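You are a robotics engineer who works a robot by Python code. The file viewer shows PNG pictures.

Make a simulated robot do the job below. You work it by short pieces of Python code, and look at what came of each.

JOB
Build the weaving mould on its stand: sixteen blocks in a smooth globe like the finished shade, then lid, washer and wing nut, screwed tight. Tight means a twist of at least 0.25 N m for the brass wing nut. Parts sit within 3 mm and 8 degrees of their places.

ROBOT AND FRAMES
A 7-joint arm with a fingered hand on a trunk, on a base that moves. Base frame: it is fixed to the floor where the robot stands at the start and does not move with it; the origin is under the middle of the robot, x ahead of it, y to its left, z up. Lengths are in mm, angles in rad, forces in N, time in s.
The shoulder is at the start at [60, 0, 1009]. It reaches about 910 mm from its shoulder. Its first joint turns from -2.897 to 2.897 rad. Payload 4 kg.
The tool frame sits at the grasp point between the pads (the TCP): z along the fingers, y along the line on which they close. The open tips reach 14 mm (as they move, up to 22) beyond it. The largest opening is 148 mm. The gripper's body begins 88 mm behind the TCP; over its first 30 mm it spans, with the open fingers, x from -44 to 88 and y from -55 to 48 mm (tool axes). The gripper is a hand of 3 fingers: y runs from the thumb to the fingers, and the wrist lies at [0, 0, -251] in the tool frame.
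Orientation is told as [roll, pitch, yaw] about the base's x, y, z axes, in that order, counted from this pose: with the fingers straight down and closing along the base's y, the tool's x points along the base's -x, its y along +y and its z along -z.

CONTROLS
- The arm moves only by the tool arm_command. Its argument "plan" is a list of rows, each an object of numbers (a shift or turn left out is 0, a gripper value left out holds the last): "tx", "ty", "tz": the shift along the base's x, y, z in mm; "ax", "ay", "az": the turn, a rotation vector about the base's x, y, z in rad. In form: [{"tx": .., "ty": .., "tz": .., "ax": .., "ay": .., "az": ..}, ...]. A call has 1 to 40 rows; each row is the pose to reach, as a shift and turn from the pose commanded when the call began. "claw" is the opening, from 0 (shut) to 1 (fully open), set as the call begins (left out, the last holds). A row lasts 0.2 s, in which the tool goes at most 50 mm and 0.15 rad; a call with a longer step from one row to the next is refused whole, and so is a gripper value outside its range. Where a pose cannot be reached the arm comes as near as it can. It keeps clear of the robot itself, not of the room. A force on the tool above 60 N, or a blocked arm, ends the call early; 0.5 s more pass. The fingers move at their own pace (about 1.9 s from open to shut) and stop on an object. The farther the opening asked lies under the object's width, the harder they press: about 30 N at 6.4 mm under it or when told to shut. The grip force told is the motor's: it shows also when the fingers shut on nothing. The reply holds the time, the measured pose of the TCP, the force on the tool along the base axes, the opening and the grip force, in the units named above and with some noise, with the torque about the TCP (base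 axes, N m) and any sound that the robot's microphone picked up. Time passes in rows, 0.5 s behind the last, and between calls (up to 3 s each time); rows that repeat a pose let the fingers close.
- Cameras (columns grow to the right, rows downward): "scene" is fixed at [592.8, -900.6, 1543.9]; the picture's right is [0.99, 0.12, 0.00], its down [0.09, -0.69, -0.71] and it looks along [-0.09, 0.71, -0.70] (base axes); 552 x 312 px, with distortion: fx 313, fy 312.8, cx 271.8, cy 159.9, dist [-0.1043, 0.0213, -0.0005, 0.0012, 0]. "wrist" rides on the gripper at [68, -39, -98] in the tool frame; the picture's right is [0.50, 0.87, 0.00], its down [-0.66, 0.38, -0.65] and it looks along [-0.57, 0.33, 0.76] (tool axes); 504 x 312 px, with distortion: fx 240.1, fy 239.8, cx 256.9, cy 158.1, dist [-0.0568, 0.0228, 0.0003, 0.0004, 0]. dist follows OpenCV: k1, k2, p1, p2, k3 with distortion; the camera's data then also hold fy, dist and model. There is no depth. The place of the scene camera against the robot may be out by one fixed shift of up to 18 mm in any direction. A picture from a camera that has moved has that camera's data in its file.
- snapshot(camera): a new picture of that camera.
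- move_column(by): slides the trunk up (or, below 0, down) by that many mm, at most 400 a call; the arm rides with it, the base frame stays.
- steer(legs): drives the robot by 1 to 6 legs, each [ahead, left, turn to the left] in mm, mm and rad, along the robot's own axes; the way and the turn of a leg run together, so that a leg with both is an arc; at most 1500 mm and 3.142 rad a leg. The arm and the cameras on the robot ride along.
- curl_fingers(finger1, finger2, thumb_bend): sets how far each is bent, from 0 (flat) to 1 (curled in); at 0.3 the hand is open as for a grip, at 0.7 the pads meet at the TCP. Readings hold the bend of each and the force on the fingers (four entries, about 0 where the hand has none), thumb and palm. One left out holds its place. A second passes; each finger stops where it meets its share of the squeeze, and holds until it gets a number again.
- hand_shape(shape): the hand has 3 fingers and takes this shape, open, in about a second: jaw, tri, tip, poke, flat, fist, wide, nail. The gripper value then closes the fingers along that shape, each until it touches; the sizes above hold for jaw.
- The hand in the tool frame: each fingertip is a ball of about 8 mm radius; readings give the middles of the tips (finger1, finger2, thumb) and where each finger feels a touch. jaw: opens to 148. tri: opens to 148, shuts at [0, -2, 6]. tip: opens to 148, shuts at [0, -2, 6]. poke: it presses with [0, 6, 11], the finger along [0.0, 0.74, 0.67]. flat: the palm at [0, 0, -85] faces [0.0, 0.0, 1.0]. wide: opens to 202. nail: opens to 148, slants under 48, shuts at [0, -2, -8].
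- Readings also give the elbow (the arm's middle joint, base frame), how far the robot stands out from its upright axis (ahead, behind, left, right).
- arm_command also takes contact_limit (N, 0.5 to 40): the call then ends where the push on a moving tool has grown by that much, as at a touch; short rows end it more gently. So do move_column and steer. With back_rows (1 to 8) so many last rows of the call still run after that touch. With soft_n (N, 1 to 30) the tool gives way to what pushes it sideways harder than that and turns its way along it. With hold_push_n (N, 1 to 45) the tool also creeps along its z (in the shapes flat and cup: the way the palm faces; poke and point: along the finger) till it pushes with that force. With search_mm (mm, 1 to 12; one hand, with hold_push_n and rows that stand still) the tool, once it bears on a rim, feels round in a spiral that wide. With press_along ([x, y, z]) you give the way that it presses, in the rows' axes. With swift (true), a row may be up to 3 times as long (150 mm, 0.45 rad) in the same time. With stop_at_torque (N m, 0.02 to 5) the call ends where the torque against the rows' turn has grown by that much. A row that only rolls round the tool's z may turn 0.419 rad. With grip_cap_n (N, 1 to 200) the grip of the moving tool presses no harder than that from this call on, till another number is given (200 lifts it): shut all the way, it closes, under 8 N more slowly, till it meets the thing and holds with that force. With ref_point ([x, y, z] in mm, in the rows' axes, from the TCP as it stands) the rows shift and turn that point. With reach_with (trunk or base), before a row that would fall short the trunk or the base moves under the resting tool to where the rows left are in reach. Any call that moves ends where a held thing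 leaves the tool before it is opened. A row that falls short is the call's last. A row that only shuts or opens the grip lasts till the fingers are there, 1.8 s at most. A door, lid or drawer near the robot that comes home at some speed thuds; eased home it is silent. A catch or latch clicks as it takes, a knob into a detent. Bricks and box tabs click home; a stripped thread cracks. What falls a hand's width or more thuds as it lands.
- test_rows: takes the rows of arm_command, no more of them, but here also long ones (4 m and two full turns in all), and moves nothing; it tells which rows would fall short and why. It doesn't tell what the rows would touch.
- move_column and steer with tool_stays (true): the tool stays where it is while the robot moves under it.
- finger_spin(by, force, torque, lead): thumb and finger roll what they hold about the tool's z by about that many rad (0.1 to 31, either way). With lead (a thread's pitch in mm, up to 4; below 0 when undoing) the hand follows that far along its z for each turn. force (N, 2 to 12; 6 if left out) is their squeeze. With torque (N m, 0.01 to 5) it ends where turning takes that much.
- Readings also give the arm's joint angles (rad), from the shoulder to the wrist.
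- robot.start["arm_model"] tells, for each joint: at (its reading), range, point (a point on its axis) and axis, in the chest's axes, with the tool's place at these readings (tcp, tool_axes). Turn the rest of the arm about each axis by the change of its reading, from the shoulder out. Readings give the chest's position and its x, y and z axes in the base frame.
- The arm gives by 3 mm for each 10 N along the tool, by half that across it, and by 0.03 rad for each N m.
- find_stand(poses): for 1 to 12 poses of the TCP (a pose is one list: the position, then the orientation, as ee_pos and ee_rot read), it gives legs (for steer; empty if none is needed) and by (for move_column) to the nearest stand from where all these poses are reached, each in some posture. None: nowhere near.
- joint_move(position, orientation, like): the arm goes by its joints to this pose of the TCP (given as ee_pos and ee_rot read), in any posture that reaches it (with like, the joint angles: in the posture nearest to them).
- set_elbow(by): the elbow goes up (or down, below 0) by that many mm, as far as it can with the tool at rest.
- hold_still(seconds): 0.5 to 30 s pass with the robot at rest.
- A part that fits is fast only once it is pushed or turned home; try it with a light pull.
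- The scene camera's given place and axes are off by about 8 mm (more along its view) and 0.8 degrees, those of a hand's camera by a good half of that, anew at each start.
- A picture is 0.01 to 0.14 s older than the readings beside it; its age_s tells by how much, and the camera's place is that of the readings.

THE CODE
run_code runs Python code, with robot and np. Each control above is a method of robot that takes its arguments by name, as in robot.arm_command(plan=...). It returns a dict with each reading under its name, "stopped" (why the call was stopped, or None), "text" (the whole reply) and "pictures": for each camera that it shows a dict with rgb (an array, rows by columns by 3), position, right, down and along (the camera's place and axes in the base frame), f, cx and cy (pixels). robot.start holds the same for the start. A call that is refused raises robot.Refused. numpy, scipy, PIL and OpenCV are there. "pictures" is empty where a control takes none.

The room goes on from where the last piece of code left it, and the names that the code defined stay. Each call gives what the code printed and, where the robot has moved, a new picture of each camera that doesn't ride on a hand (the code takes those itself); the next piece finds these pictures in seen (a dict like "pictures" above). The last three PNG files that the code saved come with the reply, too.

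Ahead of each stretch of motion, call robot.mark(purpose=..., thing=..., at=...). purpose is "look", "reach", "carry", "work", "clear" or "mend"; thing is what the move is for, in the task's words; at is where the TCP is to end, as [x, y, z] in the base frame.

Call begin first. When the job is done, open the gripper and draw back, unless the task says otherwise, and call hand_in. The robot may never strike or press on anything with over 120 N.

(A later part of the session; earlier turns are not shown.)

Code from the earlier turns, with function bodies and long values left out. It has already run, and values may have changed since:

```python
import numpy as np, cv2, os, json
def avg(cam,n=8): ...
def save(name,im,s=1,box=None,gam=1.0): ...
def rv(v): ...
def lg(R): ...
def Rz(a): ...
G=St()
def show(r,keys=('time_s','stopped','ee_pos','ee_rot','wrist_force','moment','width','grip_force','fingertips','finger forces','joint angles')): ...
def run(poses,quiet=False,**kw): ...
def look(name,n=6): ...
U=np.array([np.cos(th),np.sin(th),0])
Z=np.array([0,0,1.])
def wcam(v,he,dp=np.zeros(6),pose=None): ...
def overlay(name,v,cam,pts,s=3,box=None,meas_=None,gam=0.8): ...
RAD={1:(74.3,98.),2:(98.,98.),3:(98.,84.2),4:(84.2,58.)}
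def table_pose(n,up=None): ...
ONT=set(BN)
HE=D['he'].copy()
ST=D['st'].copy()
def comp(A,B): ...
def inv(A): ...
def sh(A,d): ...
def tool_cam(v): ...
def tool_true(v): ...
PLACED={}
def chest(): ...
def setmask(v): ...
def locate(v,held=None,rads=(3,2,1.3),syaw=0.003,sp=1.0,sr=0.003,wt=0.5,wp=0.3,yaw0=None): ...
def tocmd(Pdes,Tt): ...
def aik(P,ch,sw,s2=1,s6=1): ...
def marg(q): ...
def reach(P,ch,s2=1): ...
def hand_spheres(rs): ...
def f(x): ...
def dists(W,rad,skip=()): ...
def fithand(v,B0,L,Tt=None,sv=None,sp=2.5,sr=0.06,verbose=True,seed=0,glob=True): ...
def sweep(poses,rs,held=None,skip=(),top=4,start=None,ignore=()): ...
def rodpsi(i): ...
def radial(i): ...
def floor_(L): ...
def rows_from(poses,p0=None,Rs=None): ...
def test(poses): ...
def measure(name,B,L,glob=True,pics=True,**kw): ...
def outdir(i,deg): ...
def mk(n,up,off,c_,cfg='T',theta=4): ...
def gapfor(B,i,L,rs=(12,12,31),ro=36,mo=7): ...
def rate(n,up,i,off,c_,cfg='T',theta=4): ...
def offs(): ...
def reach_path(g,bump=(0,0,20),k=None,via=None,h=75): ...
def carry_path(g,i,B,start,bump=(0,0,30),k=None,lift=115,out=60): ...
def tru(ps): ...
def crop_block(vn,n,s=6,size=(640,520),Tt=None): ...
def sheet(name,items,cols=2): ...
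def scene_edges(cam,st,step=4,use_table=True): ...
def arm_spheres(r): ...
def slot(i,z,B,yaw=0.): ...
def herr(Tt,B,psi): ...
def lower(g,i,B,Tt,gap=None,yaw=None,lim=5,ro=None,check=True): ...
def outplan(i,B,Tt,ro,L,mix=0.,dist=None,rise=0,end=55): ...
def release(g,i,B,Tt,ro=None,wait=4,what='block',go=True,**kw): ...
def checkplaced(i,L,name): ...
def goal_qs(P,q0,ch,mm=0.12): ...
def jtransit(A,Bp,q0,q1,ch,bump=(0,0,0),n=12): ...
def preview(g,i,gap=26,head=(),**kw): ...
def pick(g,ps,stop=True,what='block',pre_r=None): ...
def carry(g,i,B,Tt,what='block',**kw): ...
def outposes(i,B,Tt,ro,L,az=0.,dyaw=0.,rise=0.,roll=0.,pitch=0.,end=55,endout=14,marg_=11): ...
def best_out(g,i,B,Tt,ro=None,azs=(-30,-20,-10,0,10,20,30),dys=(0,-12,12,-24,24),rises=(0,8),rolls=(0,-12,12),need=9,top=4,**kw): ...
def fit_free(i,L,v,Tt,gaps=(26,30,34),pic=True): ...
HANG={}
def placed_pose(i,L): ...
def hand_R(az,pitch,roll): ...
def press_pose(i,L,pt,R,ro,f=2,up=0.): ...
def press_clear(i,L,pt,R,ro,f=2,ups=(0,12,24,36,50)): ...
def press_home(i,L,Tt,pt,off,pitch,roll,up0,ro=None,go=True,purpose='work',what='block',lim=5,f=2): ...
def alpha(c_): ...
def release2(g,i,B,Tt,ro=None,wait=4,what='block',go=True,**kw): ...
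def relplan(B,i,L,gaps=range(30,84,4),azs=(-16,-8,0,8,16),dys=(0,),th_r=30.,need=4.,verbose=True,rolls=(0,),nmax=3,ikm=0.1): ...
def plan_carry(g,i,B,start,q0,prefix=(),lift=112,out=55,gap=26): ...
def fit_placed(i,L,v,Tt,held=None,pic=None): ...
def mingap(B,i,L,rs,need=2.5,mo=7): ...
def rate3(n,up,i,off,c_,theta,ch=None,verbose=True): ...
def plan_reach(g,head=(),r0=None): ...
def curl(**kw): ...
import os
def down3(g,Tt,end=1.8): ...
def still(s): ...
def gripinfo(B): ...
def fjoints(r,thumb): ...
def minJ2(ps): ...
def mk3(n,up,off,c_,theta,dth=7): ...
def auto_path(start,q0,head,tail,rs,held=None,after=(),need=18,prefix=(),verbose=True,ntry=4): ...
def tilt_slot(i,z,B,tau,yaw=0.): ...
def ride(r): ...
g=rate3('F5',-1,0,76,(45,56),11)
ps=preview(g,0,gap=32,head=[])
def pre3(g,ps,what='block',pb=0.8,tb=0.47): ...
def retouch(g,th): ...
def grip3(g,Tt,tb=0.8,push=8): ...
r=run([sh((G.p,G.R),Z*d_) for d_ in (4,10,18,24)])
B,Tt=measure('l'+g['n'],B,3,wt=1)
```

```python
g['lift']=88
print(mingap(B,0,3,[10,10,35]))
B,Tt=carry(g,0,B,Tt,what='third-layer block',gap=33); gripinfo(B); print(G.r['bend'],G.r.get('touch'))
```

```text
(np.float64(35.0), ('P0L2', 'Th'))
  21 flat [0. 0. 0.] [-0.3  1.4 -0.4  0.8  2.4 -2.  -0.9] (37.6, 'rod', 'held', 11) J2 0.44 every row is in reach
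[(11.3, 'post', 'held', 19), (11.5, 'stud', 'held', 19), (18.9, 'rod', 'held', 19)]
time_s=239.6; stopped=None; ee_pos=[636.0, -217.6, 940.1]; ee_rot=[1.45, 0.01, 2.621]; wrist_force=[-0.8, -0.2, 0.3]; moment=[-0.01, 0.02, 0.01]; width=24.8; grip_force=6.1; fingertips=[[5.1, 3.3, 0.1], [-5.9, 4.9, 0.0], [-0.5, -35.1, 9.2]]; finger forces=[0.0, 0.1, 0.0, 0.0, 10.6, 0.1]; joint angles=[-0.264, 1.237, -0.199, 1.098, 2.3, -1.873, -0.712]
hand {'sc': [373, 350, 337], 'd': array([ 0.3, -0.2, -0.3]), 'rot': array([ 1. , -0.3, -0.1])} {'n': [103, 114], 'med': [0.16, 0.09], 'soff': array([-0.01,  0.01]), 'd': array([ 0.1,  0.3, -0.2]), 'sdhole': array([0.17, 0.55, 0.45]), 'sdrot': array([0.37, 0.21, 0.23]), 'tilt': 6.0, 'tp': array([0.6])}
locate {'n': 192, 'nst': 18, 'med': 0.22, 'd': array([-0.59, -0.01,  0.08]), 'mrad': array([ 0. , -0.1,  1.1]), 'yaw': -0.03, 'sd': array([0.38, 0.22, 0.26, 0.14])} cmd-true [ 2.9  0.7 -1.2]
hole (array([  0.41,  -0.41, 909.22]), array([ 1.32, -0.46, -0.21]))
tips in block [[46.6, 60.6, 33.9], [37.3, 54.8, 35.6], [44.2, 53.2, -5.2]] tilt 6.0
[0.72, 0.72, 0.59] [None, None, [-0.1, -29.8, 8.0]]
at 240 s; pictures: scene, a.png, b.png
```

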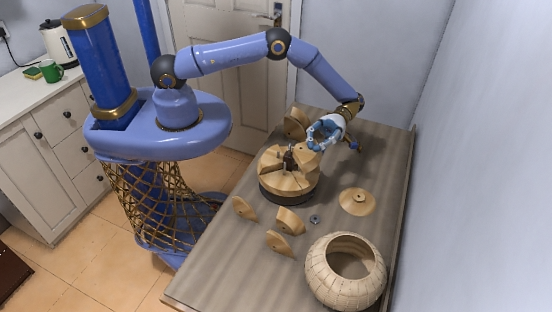

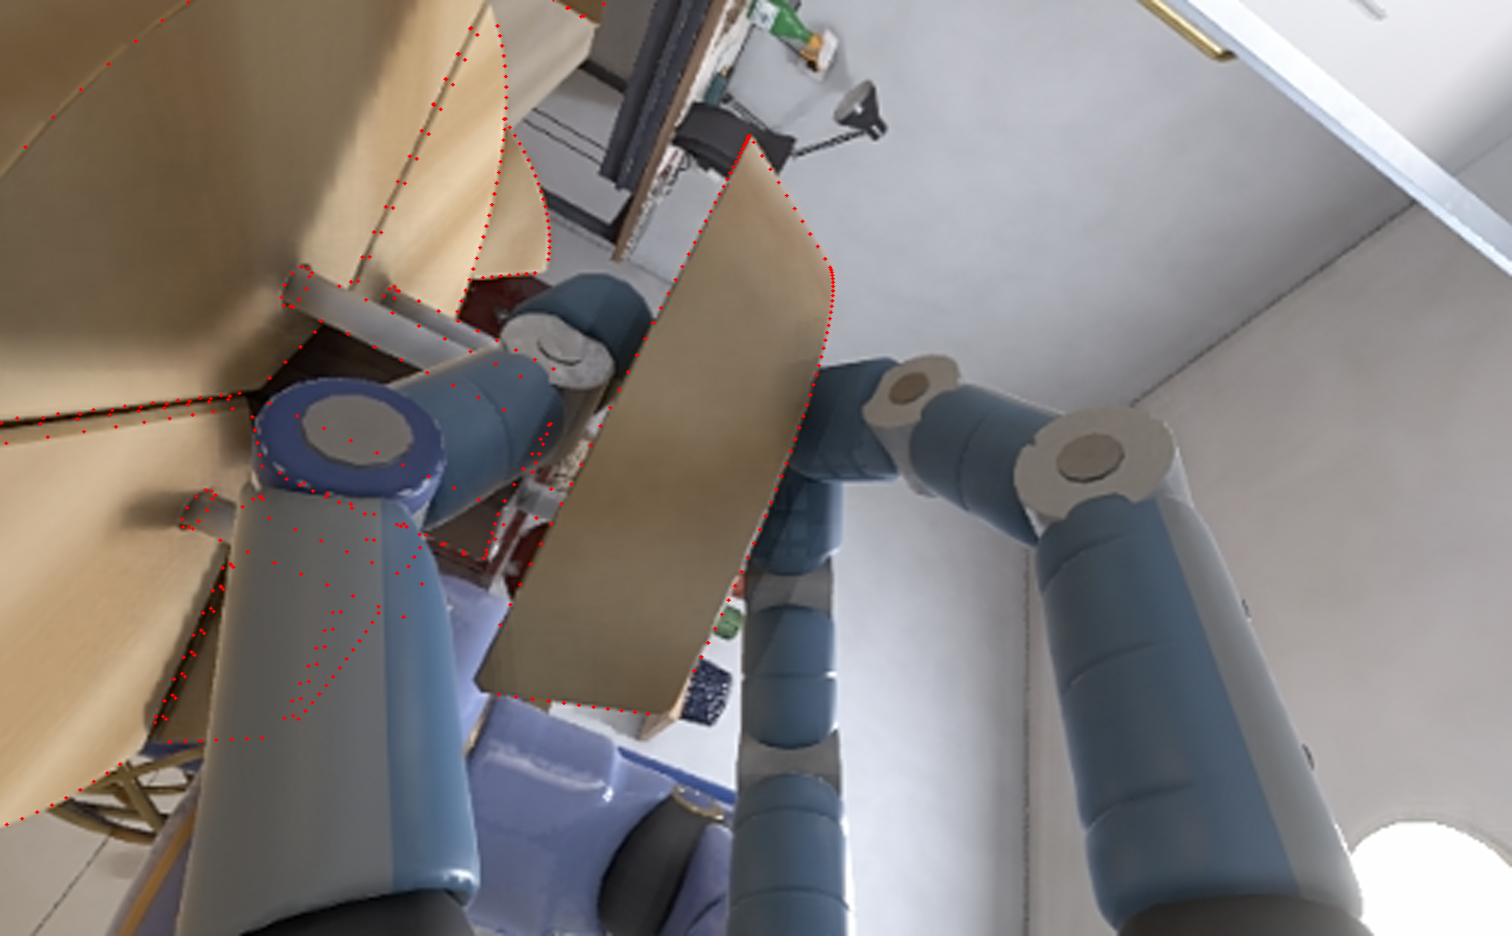

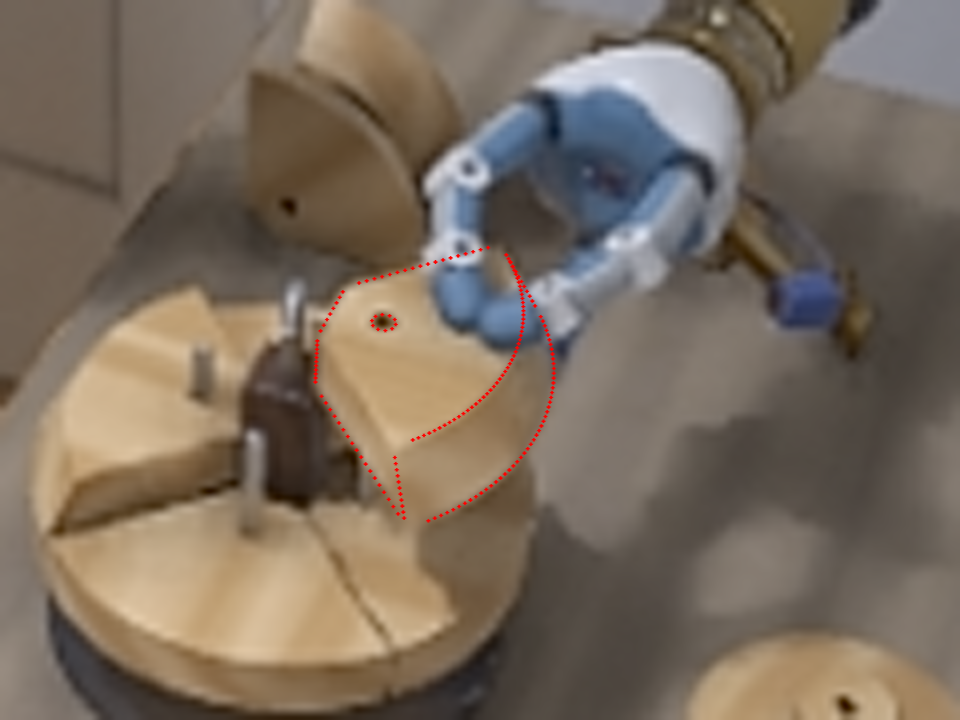

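```python
def outdown(i,B,Tt,rs,L,az=None,dyaw=0.,need=2.5,slope=0.8,end=45,endout=14,dpitch=0.,steps=(2,5,9,14,20,27,35,44,54,65,77)):
    """thumb slides out along the line from the rod and sinks as far as the layer below allows"""
    Pb=comp(Tt,B); c0=np.array(G.r['fingertips'][2])@Tt[1].T+Tt[0]; rod=np.r_[ST[:2]+ST[3]*radial(i)[:2],0]
    a_=np.arctan2(*(c0-rod)[1::-1]) if az is None else rodpsi(i)+np.radians(az); d=np.array([np.cos(a_),np.sin(a_),0])
    for dist in np.arange(5,140,2.):
        if np.hypot(*(c0+d*dist-np.r_[ST[:2],0])[:2])>RAD[L][0]+11: break
    s=np.array(steps,float); s=np.r_[s[s<dist-3],dist]; S,nm=hand_spheres(rs); side=np.cross(Z,Tt[1][:,2]); side/=np.linalg.norm(side)
    def P(x,f,z): Rr=Rz(np.radians(dyaw)*f)@rv(side*np.radians(dpitch)*f); return (c0+d*x+Z*z+Rr@(Tt[0]-c0),Rr@Tt[1])
    def ok(Q):
        dd=dists(S[:,:3]@Q[1].T+Q[0],S[:,3]); return all(v.min()>=(need if k[0]=='P' or k in('rod','post') else 8) for k,v in dd.items())
    zmin=floor_(L)+6.3+need+1.5-c0[2]; zs=[]; z=0.; xp=0
    for x in s:
        zl=max(z-slope*(x-xp),zmin)
        while z-0.5>=zl and ok(P(x,x/dist,z-0.5)): z-=0.5
        zs.append(z); xp=x
    out=[P(x,x/dist,z) for x,z in zip(s,zs)]+[P(dist+endout*.5,1,z+8),P(dist+endout*.85,1,z+28),P(dist+endout,1,z+end+10)]
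    return out,dist,np.round(zs,1),np.degrees(a_-rodpsi(i)+np.pi)%360-180
def after(g,i):
    L=g['L']; PLACED[(i,L)]=g['n']; v=look('r'+g['n'],6); setmask(v); v['sv']=avg('scene',8); Tt,yw,info,pw=locate(v); G.off=G.p-Tt[0]
    x,Pw=fit_free(i,L,v,Tt,gaps=(0,6,12,18,26)); G.x=x
    if x[1]>2.5: HANG[(i,L)]=Pw; print('HANGS?')
    else: fit_placed(i,L,v,Tt)
    return Tt
gp,_=mingap(B,0,3,[10,10,35]); print(gp)
B,Tt=lower(g,0,B,Tt,gap=gp+0.5,check=True,lim=6); gripinfo(B)
for dy in (0,8):
    o,dist,zs,az=outdown(0,B,Tt,[25,25,35.5],3,dyaw=dy); print(dy,dist,zs,round(az),sweep(o,[25,25,35.5],top=3,start=Tt),test([tocmd(P,Tt) for P in o])[:100])
```

```text
35.0
gap 35.5 ('P0L2', 'Th') yaw 0.0 every row is in reach
time_s=241.2; stopped=None; ee_pos=[638.1, -216.4, 909.5]; ee_rot=[1.464, -0.007, 2.62]; wrist_force=[0.4, 0.6, -1.0]; moment=[-0.03, 0.0, -0.03]; width=24.8; grip_force=6.0; fingertips=[[5.1, 3.3, 0.1], [-5.9, 4.9, 0.0], [-0.5, -35.1, 9.2]]; finger forces=[0.1, 0.0, 0.1, 0.0, 10.8, 0.0]; joint angles=[-0.253, 1.326, -0.185, 1.025, 2.3, -1.883, -0.71]
hand {'sc': None, 'd': array([-0.2, -0.6,  0.4]), 'rot': array([-0.4,  0.3,  0.4])} {'n': [103, 111], 'med': [0.16, 0.13], 'soff': array([0.07, 0.09]), 'd': array([-0. , -0.1,  0. ]), 'sdhole': array([0.16, 0.58, 0.47]), 'sdrot': array([0.37, 0.24, 0.26]), 'tilt': 6.2, 'tp': array([1.])}
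locate {'n': 154, 'nst': 9, 'med': 0.3, 'd': array([-0.07, -0.08,  0.2 ]), 'mrad': array([-0.3, -0.5,  0. ]), 'yaw': 0.02, 'sd': array([0.32, 0.25, 0.17, 0.14])} cmd-true [ 2.3  0.  -1. ]
hole (array([ -0.63,   0.09, 879.73]), array([-0.3 ,  0.35,  0.12])) gap 35.8
tips in block [[46.8, 61.1, 33.6], [37.4, 55.4, 35.2], [44.6, 54.1, -5.5]] tilt 6.2
0 41.0 [  0.   -1.   -3.   -6.  -10.  -15.  -19.5 -19.5] 12 [(2.6, 'P0L2', 'Th', 4), (12.1, 'P1L2', 'Th', 0), (21.7, 'rod', 'F2', 0)] every row is in reach
8 41.0 [  0.   -0.5  -2.5  -5.   -8.5 -13.5 -19.5 -19.5] 12 [(2.6, 'P0L2', 'Th', 5), (12.0, 'P1L2', 'Th', 0), (21.7, 'rod', 'F2', 0)] every row is in reach
at 241 s; pictures: scene, a.png, b.png
```

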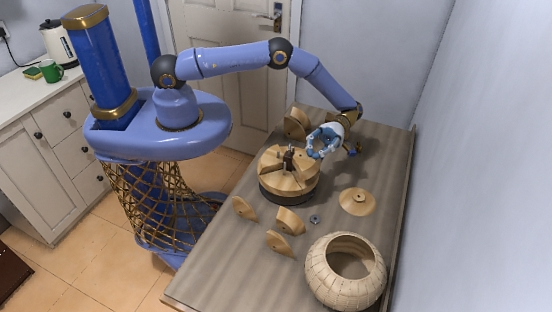

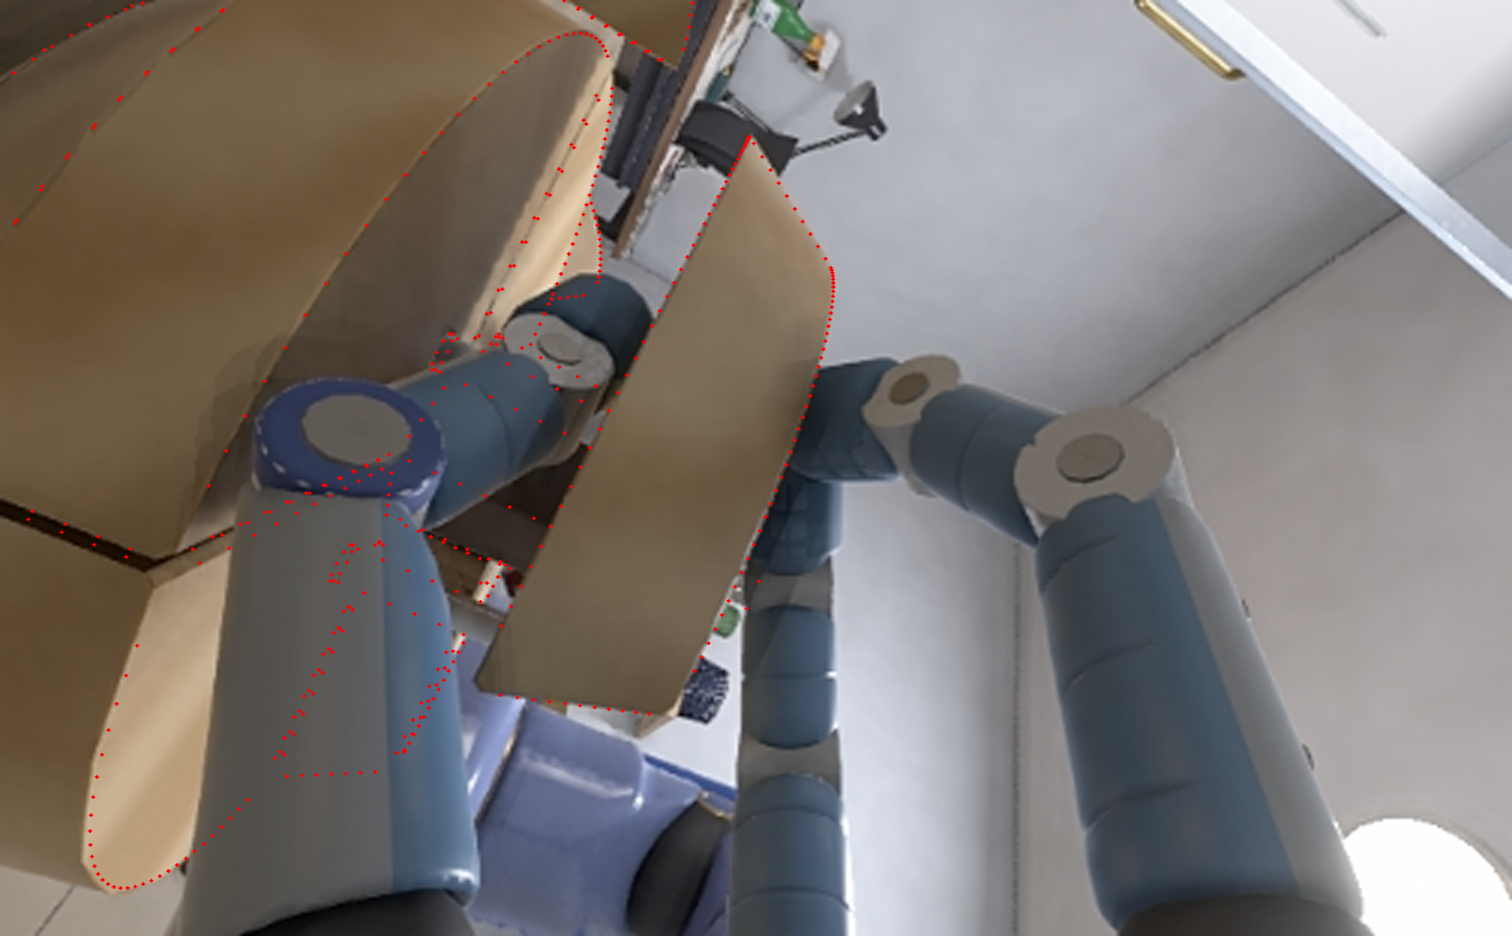

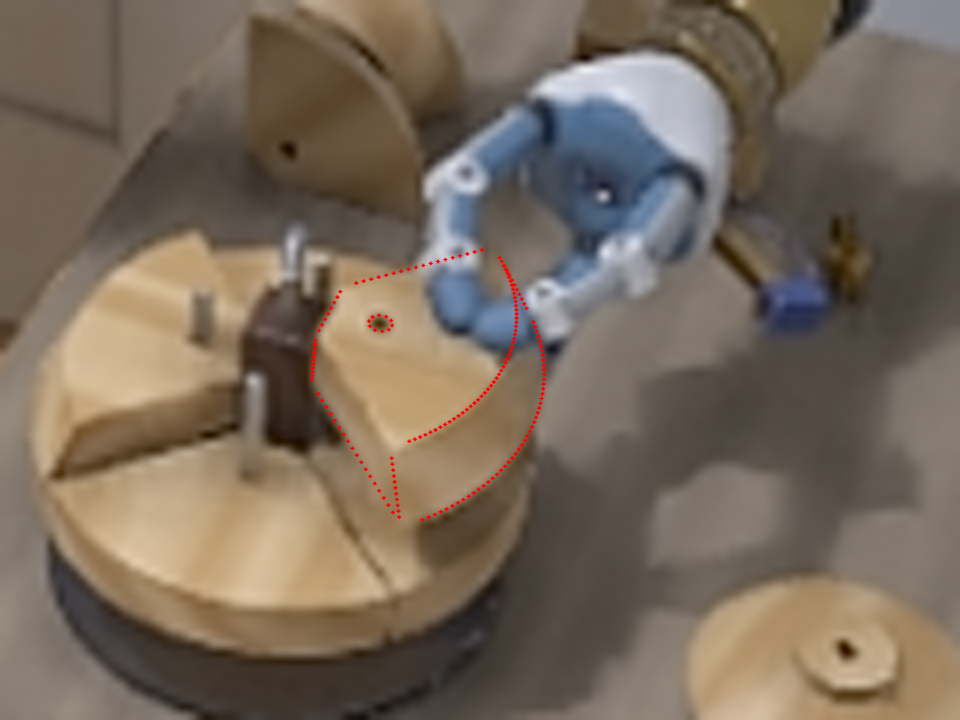

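```python
def release3(g,i,B,Tt,what='block',pb=0.5,go=True,**kw):
    L=g['L']; rt=-G.r['fingertips'][2][1]; tb=G.r['bend'][2]; rs=[42,42,rt]
    o,dist,zs,az=outdown(i,B,Tt,rs,L,**kw); ps=[tocmd(P,Tt) for P in o]; cl=sweep(o,rs,top=3,start=Tt); t=test(ps); PLACED[(i,L)]=g['n']; c2=sweep(o[-3:],rs,top=1); del PLACED[(i,L)]
    print(dist,zs,round(az),cl,c2,t[:120])
    if not go or 'every row' not in t or cl[0][0]<0.3: print('NOT MOVED'); return None
    robot.mark(purpose='clear',thing=what,at=ps[-1][0].tolist())
    curl(finger1=pb,finger2=pb,thumb_bend=tb); G.v0=look('o'+g['n'],2); G.v0['sv']=avg('scene',2)
    r=run(ps); print([l for l in r['text'].split('\n') if ':' not in l or 'sound' in l]); return after(g,i)
Tt2=release3(g,0,B,Tt,what='third-layer block',dyaw=4)
if Tt2 is not None: Tt=Tt2; save('c.png',G.v0['rgb'],2)
```

```text
41.0 [ -0.5  -1.   -3.   -6.   -9.5 -14.5 -19.5 -19.5] 12 [(2.5, 'P0L2', 'Th', 4), (12.1, 'P1L2', 'Th', 0), (24.7, 'rod', 'F2', 4)] [(18.5, 'P0L3', 'Th', 0)] every row is in reach
time_s=242.5; stopped=None; ee_pos=[638.7, -215.3, 909.0]; ee_rot=[1.464, -0.007, 2.622]; wrist_force=[1.1, 0.4, 0.0]; moment=[0.03, 0.0, -0.01]; width=45.4; grip_force=0.5; fingertips=[[34.1, 17.6, 6.7], [-39.9, 12.5, 5.6], [0.2, -33.1, 6.1]]; finger forces=[0.0, 0.0, 0.0, 0.0, 0.5, 0.0]; joint angles=[-0.255, 1.326, -0.185, 1.023, 2.3, -1.885, -0.71]
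bend [0.54, 0.52, 0.57] touch [None, None, [0.1, -24.7, 6.8]]
time_s=245.7; stopped=None; ee_pos=[692.5, -217.7, 944.6]; ee_rot=[1.461, -0.009, 2.691]; wrist_force=[0.2, -0.5, -0.1]; moment=[-0.01, 0.0, 0.0]; width=48.9; grip_force=0.0; fingertips=[[38.6, 22.6, 6.0], [-39.1, 23.3, 5.5], [0.0, -28.0, 6.0]]; finger forces=[0.0, 0.0, 0.0, 0.0, 0.0, 0.0]; joint angles=[-0.232, 1.395, -0.195, 0.737, 2.189, -1.955, -0.929]
[]
rod0 L3: yaw 0.3 gap -0.3+-0.2 dxy [0.2 0.2] droop -0.1 side -0.1 n [164, 105] good 174
placed rod0 L3: yaw 0.2+-0.1 dz -0.2 dxy [0.2 0.3] n [165, 105] good 173
at 246 s; pictures: scene, a.png, b.png, c.png
```

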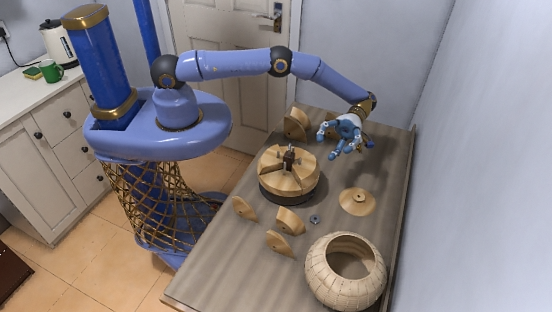

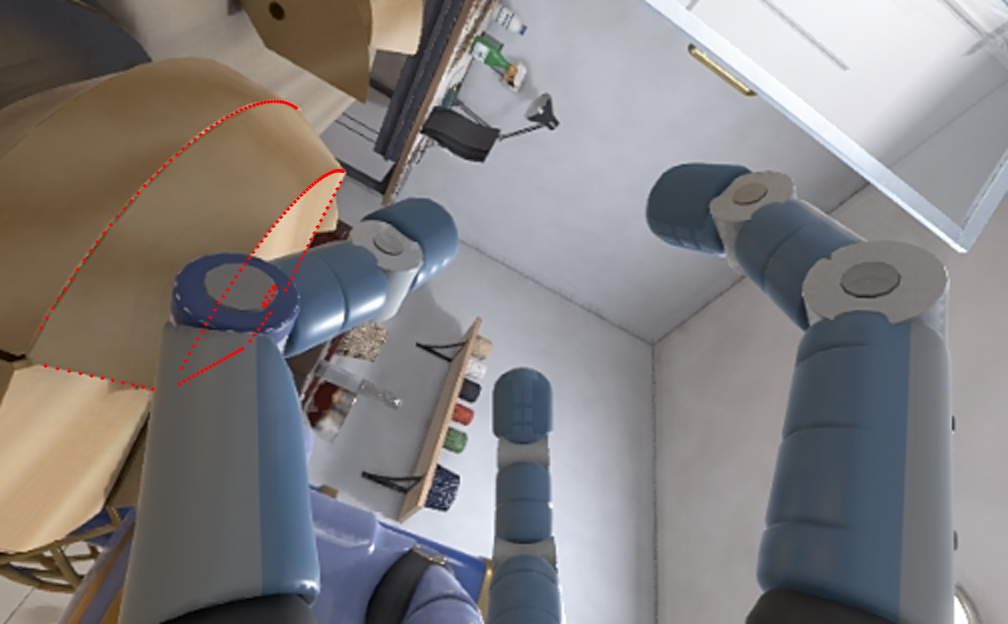

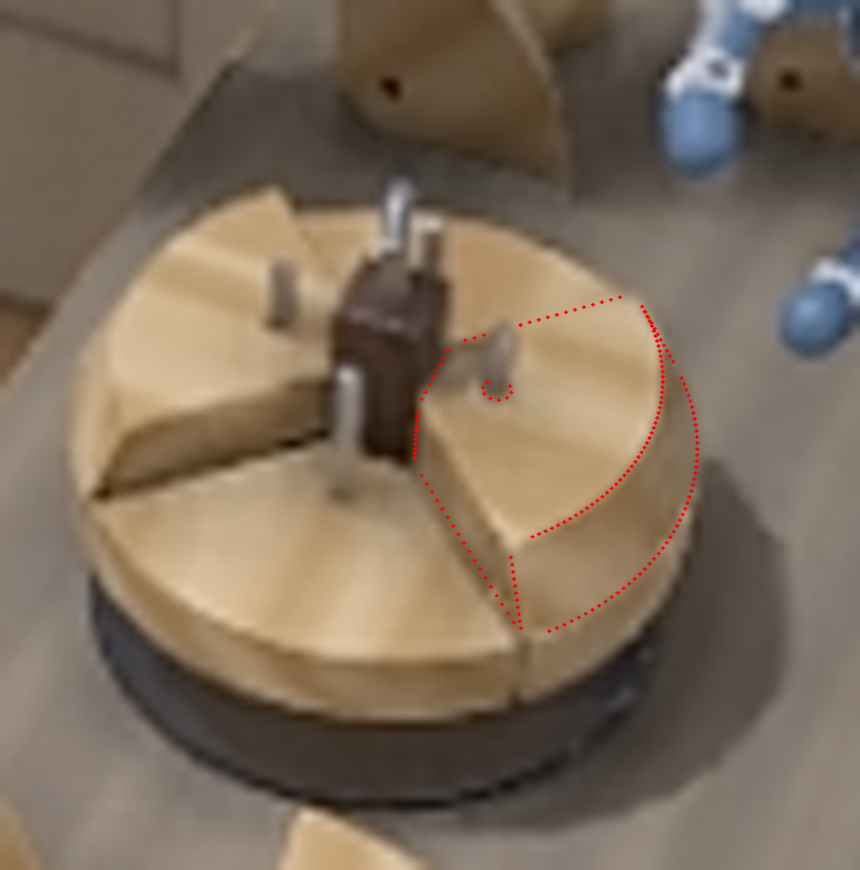

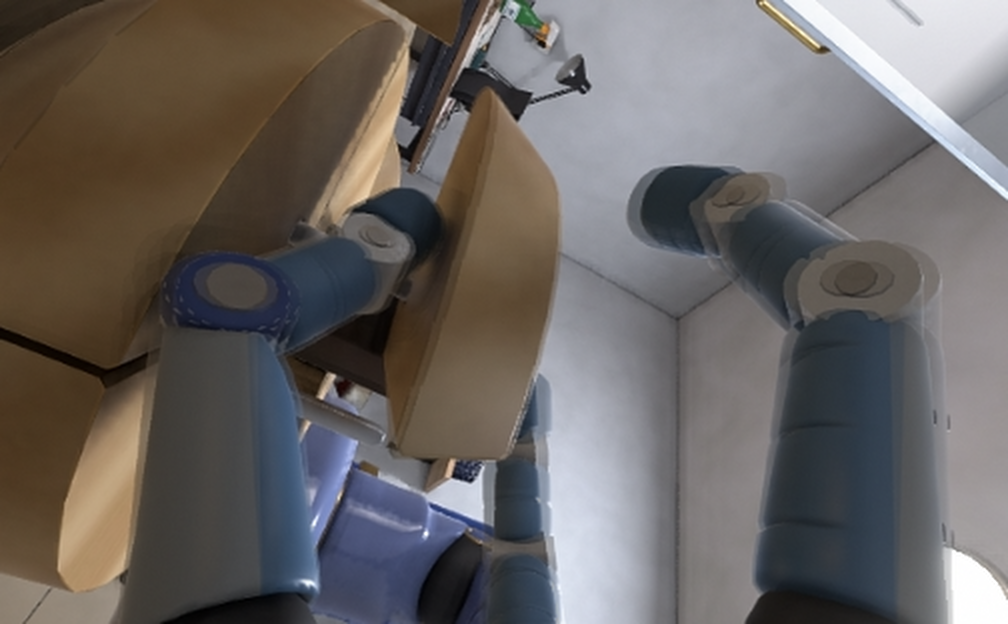

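```python
v=G.v0; setmask(v); T0=tool_true(v); Bold=B
Q=rv(np.array([1.,0,0])*np.radians(10)); c=np.array([0,-28,8.]); best=None
for ang_ in (-14,-8,8,14):
    Q=rv(np.array([1.,0,0])*np.radians(ang_)); B0=(c+Q@(Bold[0]-c)+[0,2,0],Q@Bold[1])
    Bq,ov=fithand(v,B0,3,T0,v['sv'],verbose=False); print(ang_,G.info['sc'],G.info['med'],G.info['tilt'],herr(T0,Bq,rodpsi(0)))
    if best is None or G.info['sc'][0]>best[0]: best=(G.info['sc'][0],Bq,ov)
overlay('a.png',v,tool_cam(v),best[2][0],2)
for f_ in ('b.png','c.png'): os.remove(f_)
```

```text
-14 [321, 321, 321] [0.29, 0.27] -2.3 (array([ -0.52,   1.32, 883.16]), array([ 6.19,  6.03, -0.31]))
-8 [343, 343, 343] [0.28, 0.28] -2.3 (array([ -0.51,   1.29, 883.16]), array([ 6.2 ,  6.04, -0.29]))
8 [367, 367, 367] [0.26, 0.26] -2.4 (array([ -0.49,   1.14, 883.16]), array([ 6.27,  6.07, -0.21]))
14 [364, 364, 364] [0.27, 0.28] -2.4 (array([ -0.48,   1.1 , 883.16]), array([ 6.28,  6.08, -0.2 ]))
at 246 s; pictures: a.png
```

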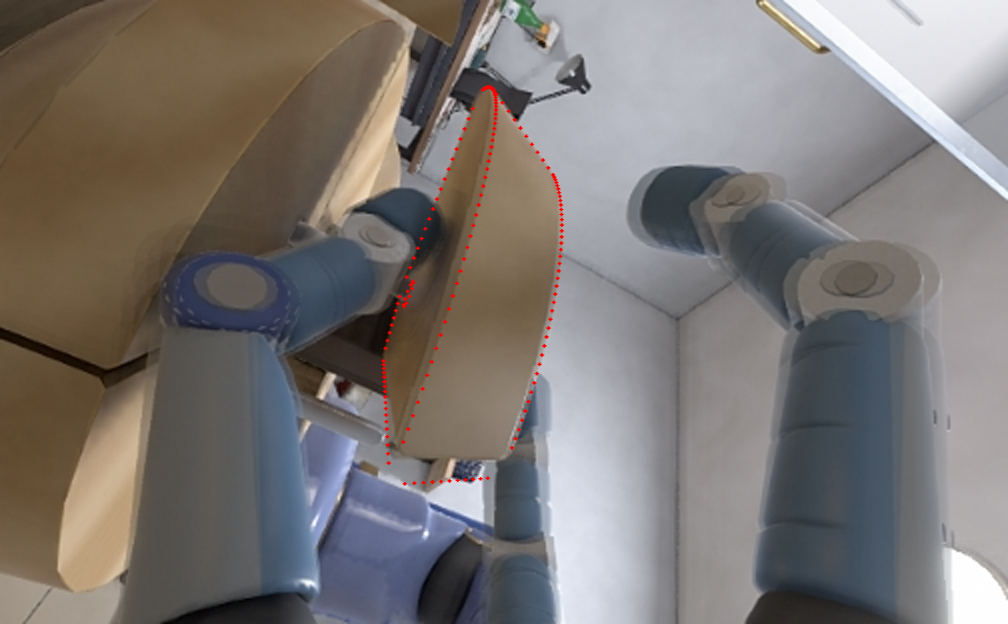

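```python
G.pz=5.8; PAIR=np.array([[6.7,5,5.8],[-6.7,5,5.8]]); G.curl=True
for off in (25,35,45): rate3('F6',-1,1,off,(47,58),8); rate3('N5',1,3,off,(47,58),8)
ONT.discard('N5')
for off in (25,35,45): rate3('F6',-1,1,off,(47,58),8)
ONT.add('N5')
```

```text
F6 L3 rod1 off25 th8 (47, 58) a 11.3 m [10. 14.] hole 37 own 0.7 pick (38.5, 'table', 'F1') gap 24.0 ('P1L2', 'Th') (26.2, 'rod', 'F2') IK [0.8  0.67 0.62]
N5 L3 rod3 off25 th8 (47, 58) a 11.3 m [14. 10.] hole 37 own 0.7 pick (14.9, 'N6', 'F1') gap 24.0 ('P3L2', 'Th') (26.2, 'rod', 'F1') IK [0.83 0.67 0.63]
F6 L3 rod1 off35 th8 (47, 58) a 11.3 m [ 9. 15.] hole 35 own 0.7 pick (42.6, 'table', 'F1') gap 25.0 ('P1L2', 'Th') (24.9, 'rod', 'F2') IK [1.06 0.52 0.47]
N5 L3 rod3 off35 th8 (47, 58) a 11.3 m [15.  9.] hole 35 own 0.7 pick (12.6, 'N6', 'F1') gap 25.0 ('P3L2', 'Th') (24.9, 'rod', 'F1') IK [0.92 0.52 0.47]
F6 L3 rod1 off45 th8 (47, 58) a 11.3 m [ 8. 16.] hole 35 own 0.7 pick (45.4, 'table', 'F1') gap 26.0 ('P1L2', 'Th') (23.6, 'rod', 'F2') IK [1.07 0.37 0.32]
N5 L3 rod3 off45 th8 (47, 58) a 11.3 m [16.  8.] hole 35 own 0.7 pick (11.4, 'N6', 'F1') gap 26.0 ('P3L2', 'Th') (23.6, 'rod', 'F1') IK [0.78 0.37 0.32]
F6 L3 rod1 off25 th8 (47, 58) a 11.3 m [10. 14.] hole 37 own 0.7 pick (38.5, 'table', 'F1') gap 24.0 ('P1L2', 'Th') (26.2, 'rod', 'F2') IK [0.8  0.67 0.62]
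F6 L3 rod1 off35 th8 (47, 58) a 11.3 m [ 9. 15.] hole 35 own 0.7 pick (42.6, 'table', 'F1') gap 25.0 ('P1L2', 'Th') (24.9, 'rod', 'F2') IK [1.06 0.52 0.47]
F6 L3 rod1 off45 th8 (47, 58) a 11.3 m [ 8. 16.] hole 35 own 0.7 pick (45.4, 'table', 'F1') gap 26.0 ('P1L2', 'Th') (23.6, 'rod', 'F2') IK [1.07 0.37 0.32]
at 246 s; pictures: none, as the robot has not moved
```

```python
def relplan3(g,i,gap,tau=0.,dys=(0,),**kw):
    old=G.r; G.r=dict(old); G.r['fingertips']=[[6.7,5,5.8],[-6.7,5,5.8],[0,-32,9]]; Bq=inv(g['GR']); L=g['L']; P=tilt_slot(i,floor_(L)+gap,Bq,tau); had=g['n'] in ONT; ONT.discard(g['n']); ch=chest()
    for dy in dys:
        o,dist,zs,az=outdown(i,Bq,P,[42,42,32],L,dyaw=dy,**kw); print('  dy',dy,dist,zs,round(az),sweep(o,[42,42,32],top=3,start=P),[float(reach(Q,ch)[0]) for Q in (P,o[-4],o[-1])])
    G.r=old
    if had: ONT.add(g['n'])
for off in (25,35,45):
    g=rate3('F6',-1,1,off,(46,59),8); relplan3(g,1,26,dys=(0,-10,10))
```

```text
F6 L3 rod1 off25 th8 (46, 59) a 13.3 m [10. 14.] hole 37 own 0.7 pick (39.5, 'table', 'F1') gap 24.0 ('P1L2', 'Th') (26.8, 'rod', 'F2') IK [0.81 0.67 0.62]
  dy 0 35.0 [ -1.5  -3.5  -6.   -8.  -10.  -10.  -10. ] 13 [(2.6, 'P1L2', 'Th', 3), (3.2, 'N5', 'palm', 6), (21.7, 'N6', 'wrist', 4)] [0.67, 0.63, 0.72]
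  dy -10 35.0 [ -1.5  -3.5  -6.   -8.  -10.  -11.  -11. ] 13 [(2.7, 'P1L2', 'Th', 3), (8.0, 'N5', 'palm', 6), (22.8, 'N6', 'wrist', 4)] [0.67, 0.7, 0.7]
  dy 10 35.0 [ -1.5  -3.5  -6.   -8.  -10.  -10.  -10. ] 13 [(2.4, 'N5', 'palm', 6), (2.5, 'P1L2', 'Th', 4), (21.6, 'N6', 'wrist', 4)] [0.67, 0.61, 0.57]
F6 L3 rod1 off35 th8 (46, 59) a 13.3 m [ 9. 15.] hole 36 own 0.7 pick (43.6, 'table', 'F1') gap 25.0 ('P1L2', 'Th') (25.5, 'rod', 'F2') IK [1.06 0.52 0.47]
  dy 0 35.0 [ -1.5  -3.5  -5.5  -7.5 -10.  -10.  -10. ] 13 [(2.4, 'N5', 'palm', 6), (2.5, 'P1L2', 'Th', 4), (21.6, 'N6', 'wrist', 4)] [0.51, 0.61, 0.57]
  dy -10 35.0 [ -1.5  -3.5  -6.   -7.5 -10.  -10.  -10. ] 13 [(2.5, 'P1L2', 'Th', 2), (3.2, 'N5', 'palm', 6), (21.6, 'N6', 'wrist', 4)] [0.51, 0.63, 0.72]
  dy 10 35.0 [-1.5 -3.5 -5.5 -7.  -7.  -7.  -7. ] 13 [(2.7, 'P1L2', 'Th', 2), (4.6, 'N5', 'cam', 6), (26.4, 'N6', 'wrist', 5)] [0.51, 0.45, 0.41]
F6 L3 rod1 off45 th8 (46, 59) a 13.3 m [ 7. 16.] hole 35 own 0.7 pick (46.4, 'table', 'F1') gap 26.0 ('P1L2', 'Th') (24.2, 'rod', 'F2') IK [1.07 0.37 0.31]
  dy 0 35.0 [-1.5 -1.5 -1.5 -1.5 -1.5 -1.5 -2.5] 13 [(2.7, 'P1L2', 'Th', 0), (4.4, 'N5', 'cam', 4), (28.8, 'P1L1', 'Th', 0)] [0.37, 0.44, 0.41]
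  dy -10 35.0 [ -1.5  -2.5  -2.5  -3.5  -6.  -10.5 -10.5] 13 [(1.9, 'N5', 'palm', 6), (2.8, 'P1L2', 'Th', 0), (21.1, 'N6', 'wrist', 5)] [0.37, 0.61, 0.57]
  dy 10 35.0 [-1.5 -1.5 -1.5 -1.5 -1.5 -1.5 -1.5] 13 [(-2.9, 'N5', 'cam', 5), (2.7, 'P1L2', 'Th', 0), (28.7, 'P1L1', 'Th', 0)] [0.37, 0.3, 0.26]
at 246 s; pictures: none, as the robot has not moved
```

```python
g=rate3('F6',-1,1,29,(47,58),8); relplan3(g,1,25,dys=(0,-8),slope=0.05)
ps=preview(g,1,gap=25,head=[sh((G.p,G.R),[4,4,12])]); print(minJ2(ps),sweep(tru(ps),[45,45,50],top=3,start=Tt)); print(np.array([p for p,R in ps]).round(0)[::2])
```

```text
F6 L3 rod1 off29 th8 (47, 58) a 11.3 m [ 9. 15.] hole 36 own 0.7 pick (40.1, 'table', 'F1') gap 24.0 ('P1L2', 'Th') (25.6, 'rod', 'F2') IK [0.92 0.61 0.56]
  dy 0 37.0 [ 0.   0.   0.   0.   0.   0.  -0.5] 11 [(3.7, 'P1L2', 'Th', 0), (10.2, 'N5', 'palm', 6), (30.0, 'rod', 'Th', 0)] [0.61, 0.65, 0.67]
  dy -8 37.0 [ 0.   0.   0.   0.   0.   0.  -0.5] 11 [(3.7, 'P1L2', 'Th', 0), (13.2, 'N5', 'palm', 6), (30.0, 'rod', 'Th', 0)] [0.61, 0.68, 0.76]
  18 flat [0. 0. 0.] [ 0.4  1.2  1.1  1.   2.5 -1.4 -0.8] (49.2, 'P0L3', 'Th', 0) J2 0.98 would fall short: row 3, 4, 5, 6, 7, 8, 9, 10, 11, 12, 13, 14, 15 (row 3: joint 5, 6 at its end (1 is at the s
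  18 line [0. 0. 0.] [ 0.4  1.2  1.1  1.   2.5 -1.4 -0.8] (49.3, 'P0L3', 'Th', 0) J2 0.98 every row is in reach
  21 lead [0. 0. 0.] [-0.6  0.9  0.   1.9  2.  -1.6 -0.4] (47.0, 'rod', 'held', 10) J2 0.76 would fall short: row 4 (row 4: joint 5, 6 at its end (1 is at the shoulder); short by 25.0 mm and 0.175 rad; 
  21 line [0. 0. 0.] [-0.6  0.9  0.   1.9  2.  -1.6 -0.4] (48.2, 'rod', 'held', 11) J2 0.83 would fall short: row 4 (row 4: joint 5, 6 at its end (1 is at the shoulder); short by 25.0 mm and 0.175 rad; 
  21 lag [0. 0. 0.] [-0.6  0.9  0.   1.9  2.  -1.6 -0.4] (48.2, 'rod', 'held', 11) J2 0.86 would fall short: row 4 (row 4: joint 5, 6 at its end (1 is at the shoulder); short by 25.0 mm and 0.175 rad; 
  21 mix [0. 0. 0.] [-0.6  0.9  0.   1.9  2.  -1.6 -0.4] (27.9, 'N5', 'held', 4) J2 0.86 would fall short: row 4 (row 4: joint 5, 6 at its end (1 is at the shoulder); short by 25.0 mm and 0.175 rad; 
  21 joint [ 48. -51.  60.] [-0.6  0.9  0.   1.9  2.  -1.6 -0.4] (21.4, 'P1L2', 'held', 7) J2 0.85 would fall short: row 4 (row 4: joint 5, 6 at its end (1 is at the shoulder); short by 25.0 mm and 0.175 rad; 
  21 joint [ 24. -26.  60.] [-0.6  0.9  0.   1.9  2.  -1.6 -0.4] (21.8, 'N5', 'held', 3) J2 0.83 would fall short: row 4 (row 4: joint 5, 6 at its end (1 is at the shoulder); short by 25.0 mm and 0.175 rad; 
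  21 joint [  0.   0. 100.] [-0.6  0.9  0.   1.9  2.  -1.6 -0.4] (33.5, 'N5', 'held', 4) J2 0.74 would fall short: row 4 (row 4: joint 5, 6 at its end (1 is at the shoulder); short by 25.0 mm and 0.175 rad; 
  22 flat [0. 0. 0.] [-0.6  0.9  0.   1.9  2.  -1.6 -0.4] (48.2, 'rod', 'held', 11) J2 0.86 every row is in reach
0.98 [(26.6, 'F6', 'F2', 17), (42.6, 'P0L3', 'Th', 0), (54.2, 'P0L2', 'Th', 0)]
[[ 698. -213.  953.]
 [ 704. -179.  950.]
 [ 709. -145.  944.]
 [ 715. -112.  938.]
 [ 720.  -78.  933.]
 [ 725.  -45.  927.]
 [ 731.  -11.  921.]
 [ 736.   23.  915.]
 [ 735.   41.  884.]]
at 246 s; pictures: scene
```

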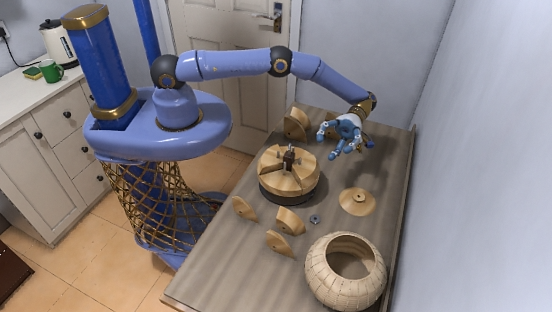

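```python
ch=chest()
def swmap(ps,s6,step=2):
    for k,P in list(enumerate(ps))[::step]:
        s=''
        for sw in range(-80,81,10):
            o=aik(P,ch,np.radians(sw),1,s6); m=-9 if o is None else marg(o[0]); s+='#' if m>0.25 else '+' if m>0.1 else '.' if m>0 else ' '
        o=aik(P,ch,0.,1,s6); print(f'{k:2d} |{s}|',None if o is None else o[0].round(1))
print(G.r['joint angles']); swmap(ps,-1)
```

```text
[-0.232, 1.395, -0.195, 0.737, 2.189, -1.955, -0.929]
 0 |   .++..         | [-0.2  1.4  0.   0.7  2.  -2.  -0.9]
 2 |    ....         | [-0.2  1.4  0.   0.6  2.2 -2.  -1. ]
 4 |..   ..          | [-0.2  1.4  0.   0.4  2.4 -2.  -1.1]
 6 |                 | None
 8 |        .        | [-0.2  1.3  0.   0.3  2.8 -2.  -1.2]
10 |...++.   .++...  | [-0.2  1.2  0.   0.5  3.  -1.8 -1.1]
12 |.+++#+.    +##+++| [-0.1  1.1  0.   0.7 -3.1 -1.6 -1.1]
14 |++#####+    +####| [-0.1  1.   0.   0.9 -2.9 -1.4 -1.2]
16 |+#######.   .+###| [-0.1  1.   0.   1.1 -2.8 -1.3 -1.3]
at 246 s; pictures: none, as the robot has not moved
```

```python
def bow(ps,vec,k0=0,k1=None):
    k1=len(ps)-4 if k1 is None else k1
    return [sh(P,np.array(vec)*np.sin(np.pi*np.clip((k-k0+1)/(k1-k0+1),0,1))) for k,P in enumerate(ps)]
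pk=sh(g['pk'],offs())
for bv in (-U*35+Z*10,-U*55+Z*15):
    p2=bow(ps,bv); print(bv.round(),sweep(tru(p2),[45,45,50],top=2,start=Tt),test(p2+[pk])[:150]); swmap(p2,-1)
pc=G.lastps; print(len(pc)); swmap(pc,-1); print(robot.test_rows(plan=rows_from(p2[1::2]+[pk]+pc+[sh(slot(1,floor_(3)+25,inv(g['GR'])),offs())]))['text'][:300])
```

```text
[-34.  10.  10.] [(26.6, 'F6', 'F2', 17), (40.8, 'P0L3', 'Th', 0)] every row is in reach
 0 |   .+++.         | [-0.2  1.3  0.   0.8  2.  -2.  -0.9]
 2 |    .++..        | [-0.2  1.2  0.   0.8  2.2 -2.  -0.9]
 4 |+.   .++..       | [-0.2  1.2  0.   0.8  2.4 -1.9 -1. ]
 6 |++.    .++.      | [-0.2  1.1  0.   0.8  2.6 -1.9 -1. ]
 8 |.+++    .+++.    | [-0.2  1.1  0.   0.8  2.8 -1.8 -1. ]
10 |.++++.   .++++.. | [-0.2  1.   0.   0.8  3.  -1.7 -1.1]
12 |.++##+.    +###++| [-0.1  1.   0.   0.9 -3.1 -1.6 -1.1]
14 |++#####+    +####| [-0.1  1.   0.   0.9 -2.9 -1.4 -1.2]
16 |+#######.   .+###| [-0.1  1.   0.   1.1 -2.8 -1.3 -1.3]
[-53.  15.  15.] [(26.6, 'F6', 'F2', 17), (36.5, 'P0L3', 'Th', 1)] every row is in reach
 0 |   .+++.         | [-0.2  1.3  0.   0.8  2.1 -2.  -0.9]
 2 |    .+++.        | [-0.2  1.2  0.   0.9  2.3 -1.9 -0.9]
 4 |+     +++..      | [-0.2  1.1  0.   1.   2.5 -1.9 -0.9]
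 6 |++.    .++..     | [-0.2  1.   0.   1.   2.6 -1.8 -1. ]
 8 |++++    .+++..   | [-0.2  1.   0.   1.   2.8 -1.7 -1. ]
10 |.++#+.    +#+++. | [-0.2  1.   0.   0.9  3.  -1.6 -1.1]
12 |.++##+.    +###++| [-0.1  1.   0.   0.9 -3.1 -1.5 -1.1]
14 |++#####+    +####| [-0.1  1.   0.   0.9 -2.9 -1.4 -1.2]
16 |+#######.   .+###| [-0.1  1.   0.   1.1 -2.8 -1.3 -1.3]
22
 0 |+#######.   .####| [-0.1  1.   0.   1.1 -2.8 -1.2 -1.3]
 2 |++#####+.   .+###| [-0.1  0.9  0.   1.1 -2.8 -1.3 -1.3]
 4 |++####+.   .+####| [-0.2  0.9  0.   1.  -3.  -1.4 -1.2]
 6 |++###+.   .+###++| [-0.2  0.9  0.   1.   3.1 -1.5 -1.2]
 8 |++#+.    .+#++.. | [-0.3  1.   0.   0.9  2.9 -1.7 -1.1]
10 |+++.    ++++.    | [-0.4  1.1  0.   0.9  2.7 -1.8 -1.1]
12 |++    .+++..     | [-0.4  1.1  0.   0.9  2.6 -1.8 -1. ]
14 |.    .+#++.      | [-0.5  1.1  0.   1.1  2.4 -1.8 -0.9]
16 |    ++###++.     | [-0.6  0.9  0.   1.5  2.2 -1.7 -0.7]
18 |   +######+.     | [-0.6  0.9  0.   1.8  2.  -1.6 -0.5]
20 |  .#######+.     | [-0.6  0.9  0.   2.   1.9 -1.5 -0.3]
every row is in reach
fingertips at the last pose, as now bent (base frame): [[618.0, -132.0, 918.0], [542.0, -150.0, 919.0], [578.0, -134.0, 869.0]]
at 246 s; pictures: scene
```

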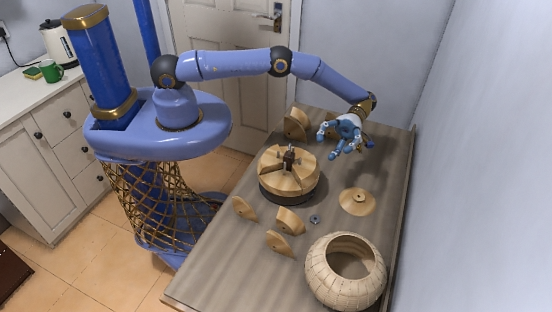

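```python
ps=bow(ps,-U*50+Z*12)
Tt=pre3(g,ps,'third-layer block',pb=0.7)
if Tt is not None:
    retouch(g,13); t=test([tocmd(g['pk'],Tt)]); print(t)
    if 'every row' in t: B,Tt=grip3(g,Tt,push=4)
```

```text
time_s=246.9; stopped=None; ee_pos=[692.3, -217.8, 944.4]; ee_rot=[1.463, -0.009, 2.691]; wrist_force=[0.3, 0.5, 0.0]; moment=[0.04, -0.01, 0.01]; width=49.2; grip_force=0.0; fingertips=[[19.2, 11.1, 9.5], [-19.7, 10.8, 9.1], [0.1, -50.4, 6.4]]; finger forces=[0.0, 0.0, 0.0, 0.1, 0.0, 0.1]; joint angles=[-0.232, 1.396, -0.195, 0.735, 2.189, -1.955, -0.929]
bend [0.61, 0.61, 0.47] touch None
time_s=251.0; stopped=None; ee_pos=[731.0, 41.7, 873.2]; ee_rot=[-0.266, -0.279, 2.865]; wrist_force=[0.5, 0.5, 1.1]; moment=[0.01, -0.01, -0.03]; width=40.4; grip_force=0.1; fingertips=[[8.3, 4.1, 5.8], [-7.1, 4.1, 6.2], [0.1, -50.4, 6.4]]; finger forces=[0.0, 0.0, 0.1, 0.0, 0.0, 0.1]; joint angles=[0.361, 1.243, 1.038, 1.093, 2.525, -1.292, -0.808]
bend [0.69, 0.7, 0.47]
pre {'n': 260, 'nst': 8, 'med': 0.18, 'd': array([ 0.4 , -0.16, -0.2 ]), 'mrad': array([-3.1, -1.5, -0.4]), 'yaw': -0.02, 'sd': array([0.26, 0.15, 0.23, 0.15])} cmd-true [ 2.7  0.7 -2.4]
rt 37.0 tips in block [[53.7, 51.3, 34.4], [38.8, 55.1, 34.4], [49.0, 64.8, -18.8]]
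every row is in reach
time_s=252.6; stopped=None; ee_pos=[725.1, 45.3, 820.7]; ee_rot=[-0.223, -0.282, 2.853]; wrist_force=[0.0, -0.4, -1.1]; moment=[0.05, 0.01, 0.01]; width=40.8; grip_force=0.2; fingertips=[[8.3, 4.1, 5.8], [-7.1, 4.1, 6.2], [0.1, -50.4, 6.4]]; finger forces=[0.1, 0.1, 0.0, 0.0, 0.0, 0.1]; joint angles=[0.326, 1.314, 0.99, 1.094, 2.477, -1.232, -0.789]
bend [0.69, 0.7, 0.47] touch None
time_s=253.8; stopped=None; ee_pos=[725.0, 45.8, 821.4]; ee_rot=[-0.228, -0.283, 2.854]; wrist_force=[-0.6, -0.3, 2.7]; moment=[0.02, -0.01, 0.02]; width=24.8; grip_force=16.9; fingertips=[[6.7, 8.3, 7.5], [-7.1, 8.5, 7.2], [-0.3, -30.9, 9.0]]; finger forces=[8.4, 8.7, 0.0, 0.0, 16.6, 0.0]; joint angles=[0.328, 1.312, 0.991, 1.094, 2.478, -1.234, -0.791]
bend [0.68, 0.68, 0.6] touch [[8.0, 2.3, 11.5], [-8.0, 2.1, 10.5], [0.3, -26.2, 7.7]]
hand {'sc': [407, 406, 406], 'd': array([-1. ,  0.3,  1.1]), 'rot': array([ 3.4, -0.7,  0.4])} {'n': [118, 96], 'med': [0.08, 0.13], 'soff': array([ 0.02, -0.12]), 'd': array([-0.1,  0.1,  0. ]), 'sdhole': array([0.17, 0.22, 0.19]), 'sdrot': array([0.15, 0.14, 0.63]), 'tilt': 9.5, 'tp': array([-0.7, -0.8,  0.6])}
locate {'n': 128, 'nst': 5, 'med': 0.19, 'd': array([ 0.43, -0.58,  0.04]), 'mrad': array([-3.9, -0.2,  1.8]), 'yaw': -0.0, 'sd': array([0.45, 0.33, 0.44, 0.17])} cmd-true [ 1.6 -0.2 -1.6]
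vs table [0.5 0.  0.3] [ 3.2 -1.   0.5]
tips in block [[52.7, 50.0, 34.3], [39.6, 54.1, 34.5], [47.6, 56.7, -4.6]] tilt 9.5
at 254 s; pictures: scene, a.png, b.png
```

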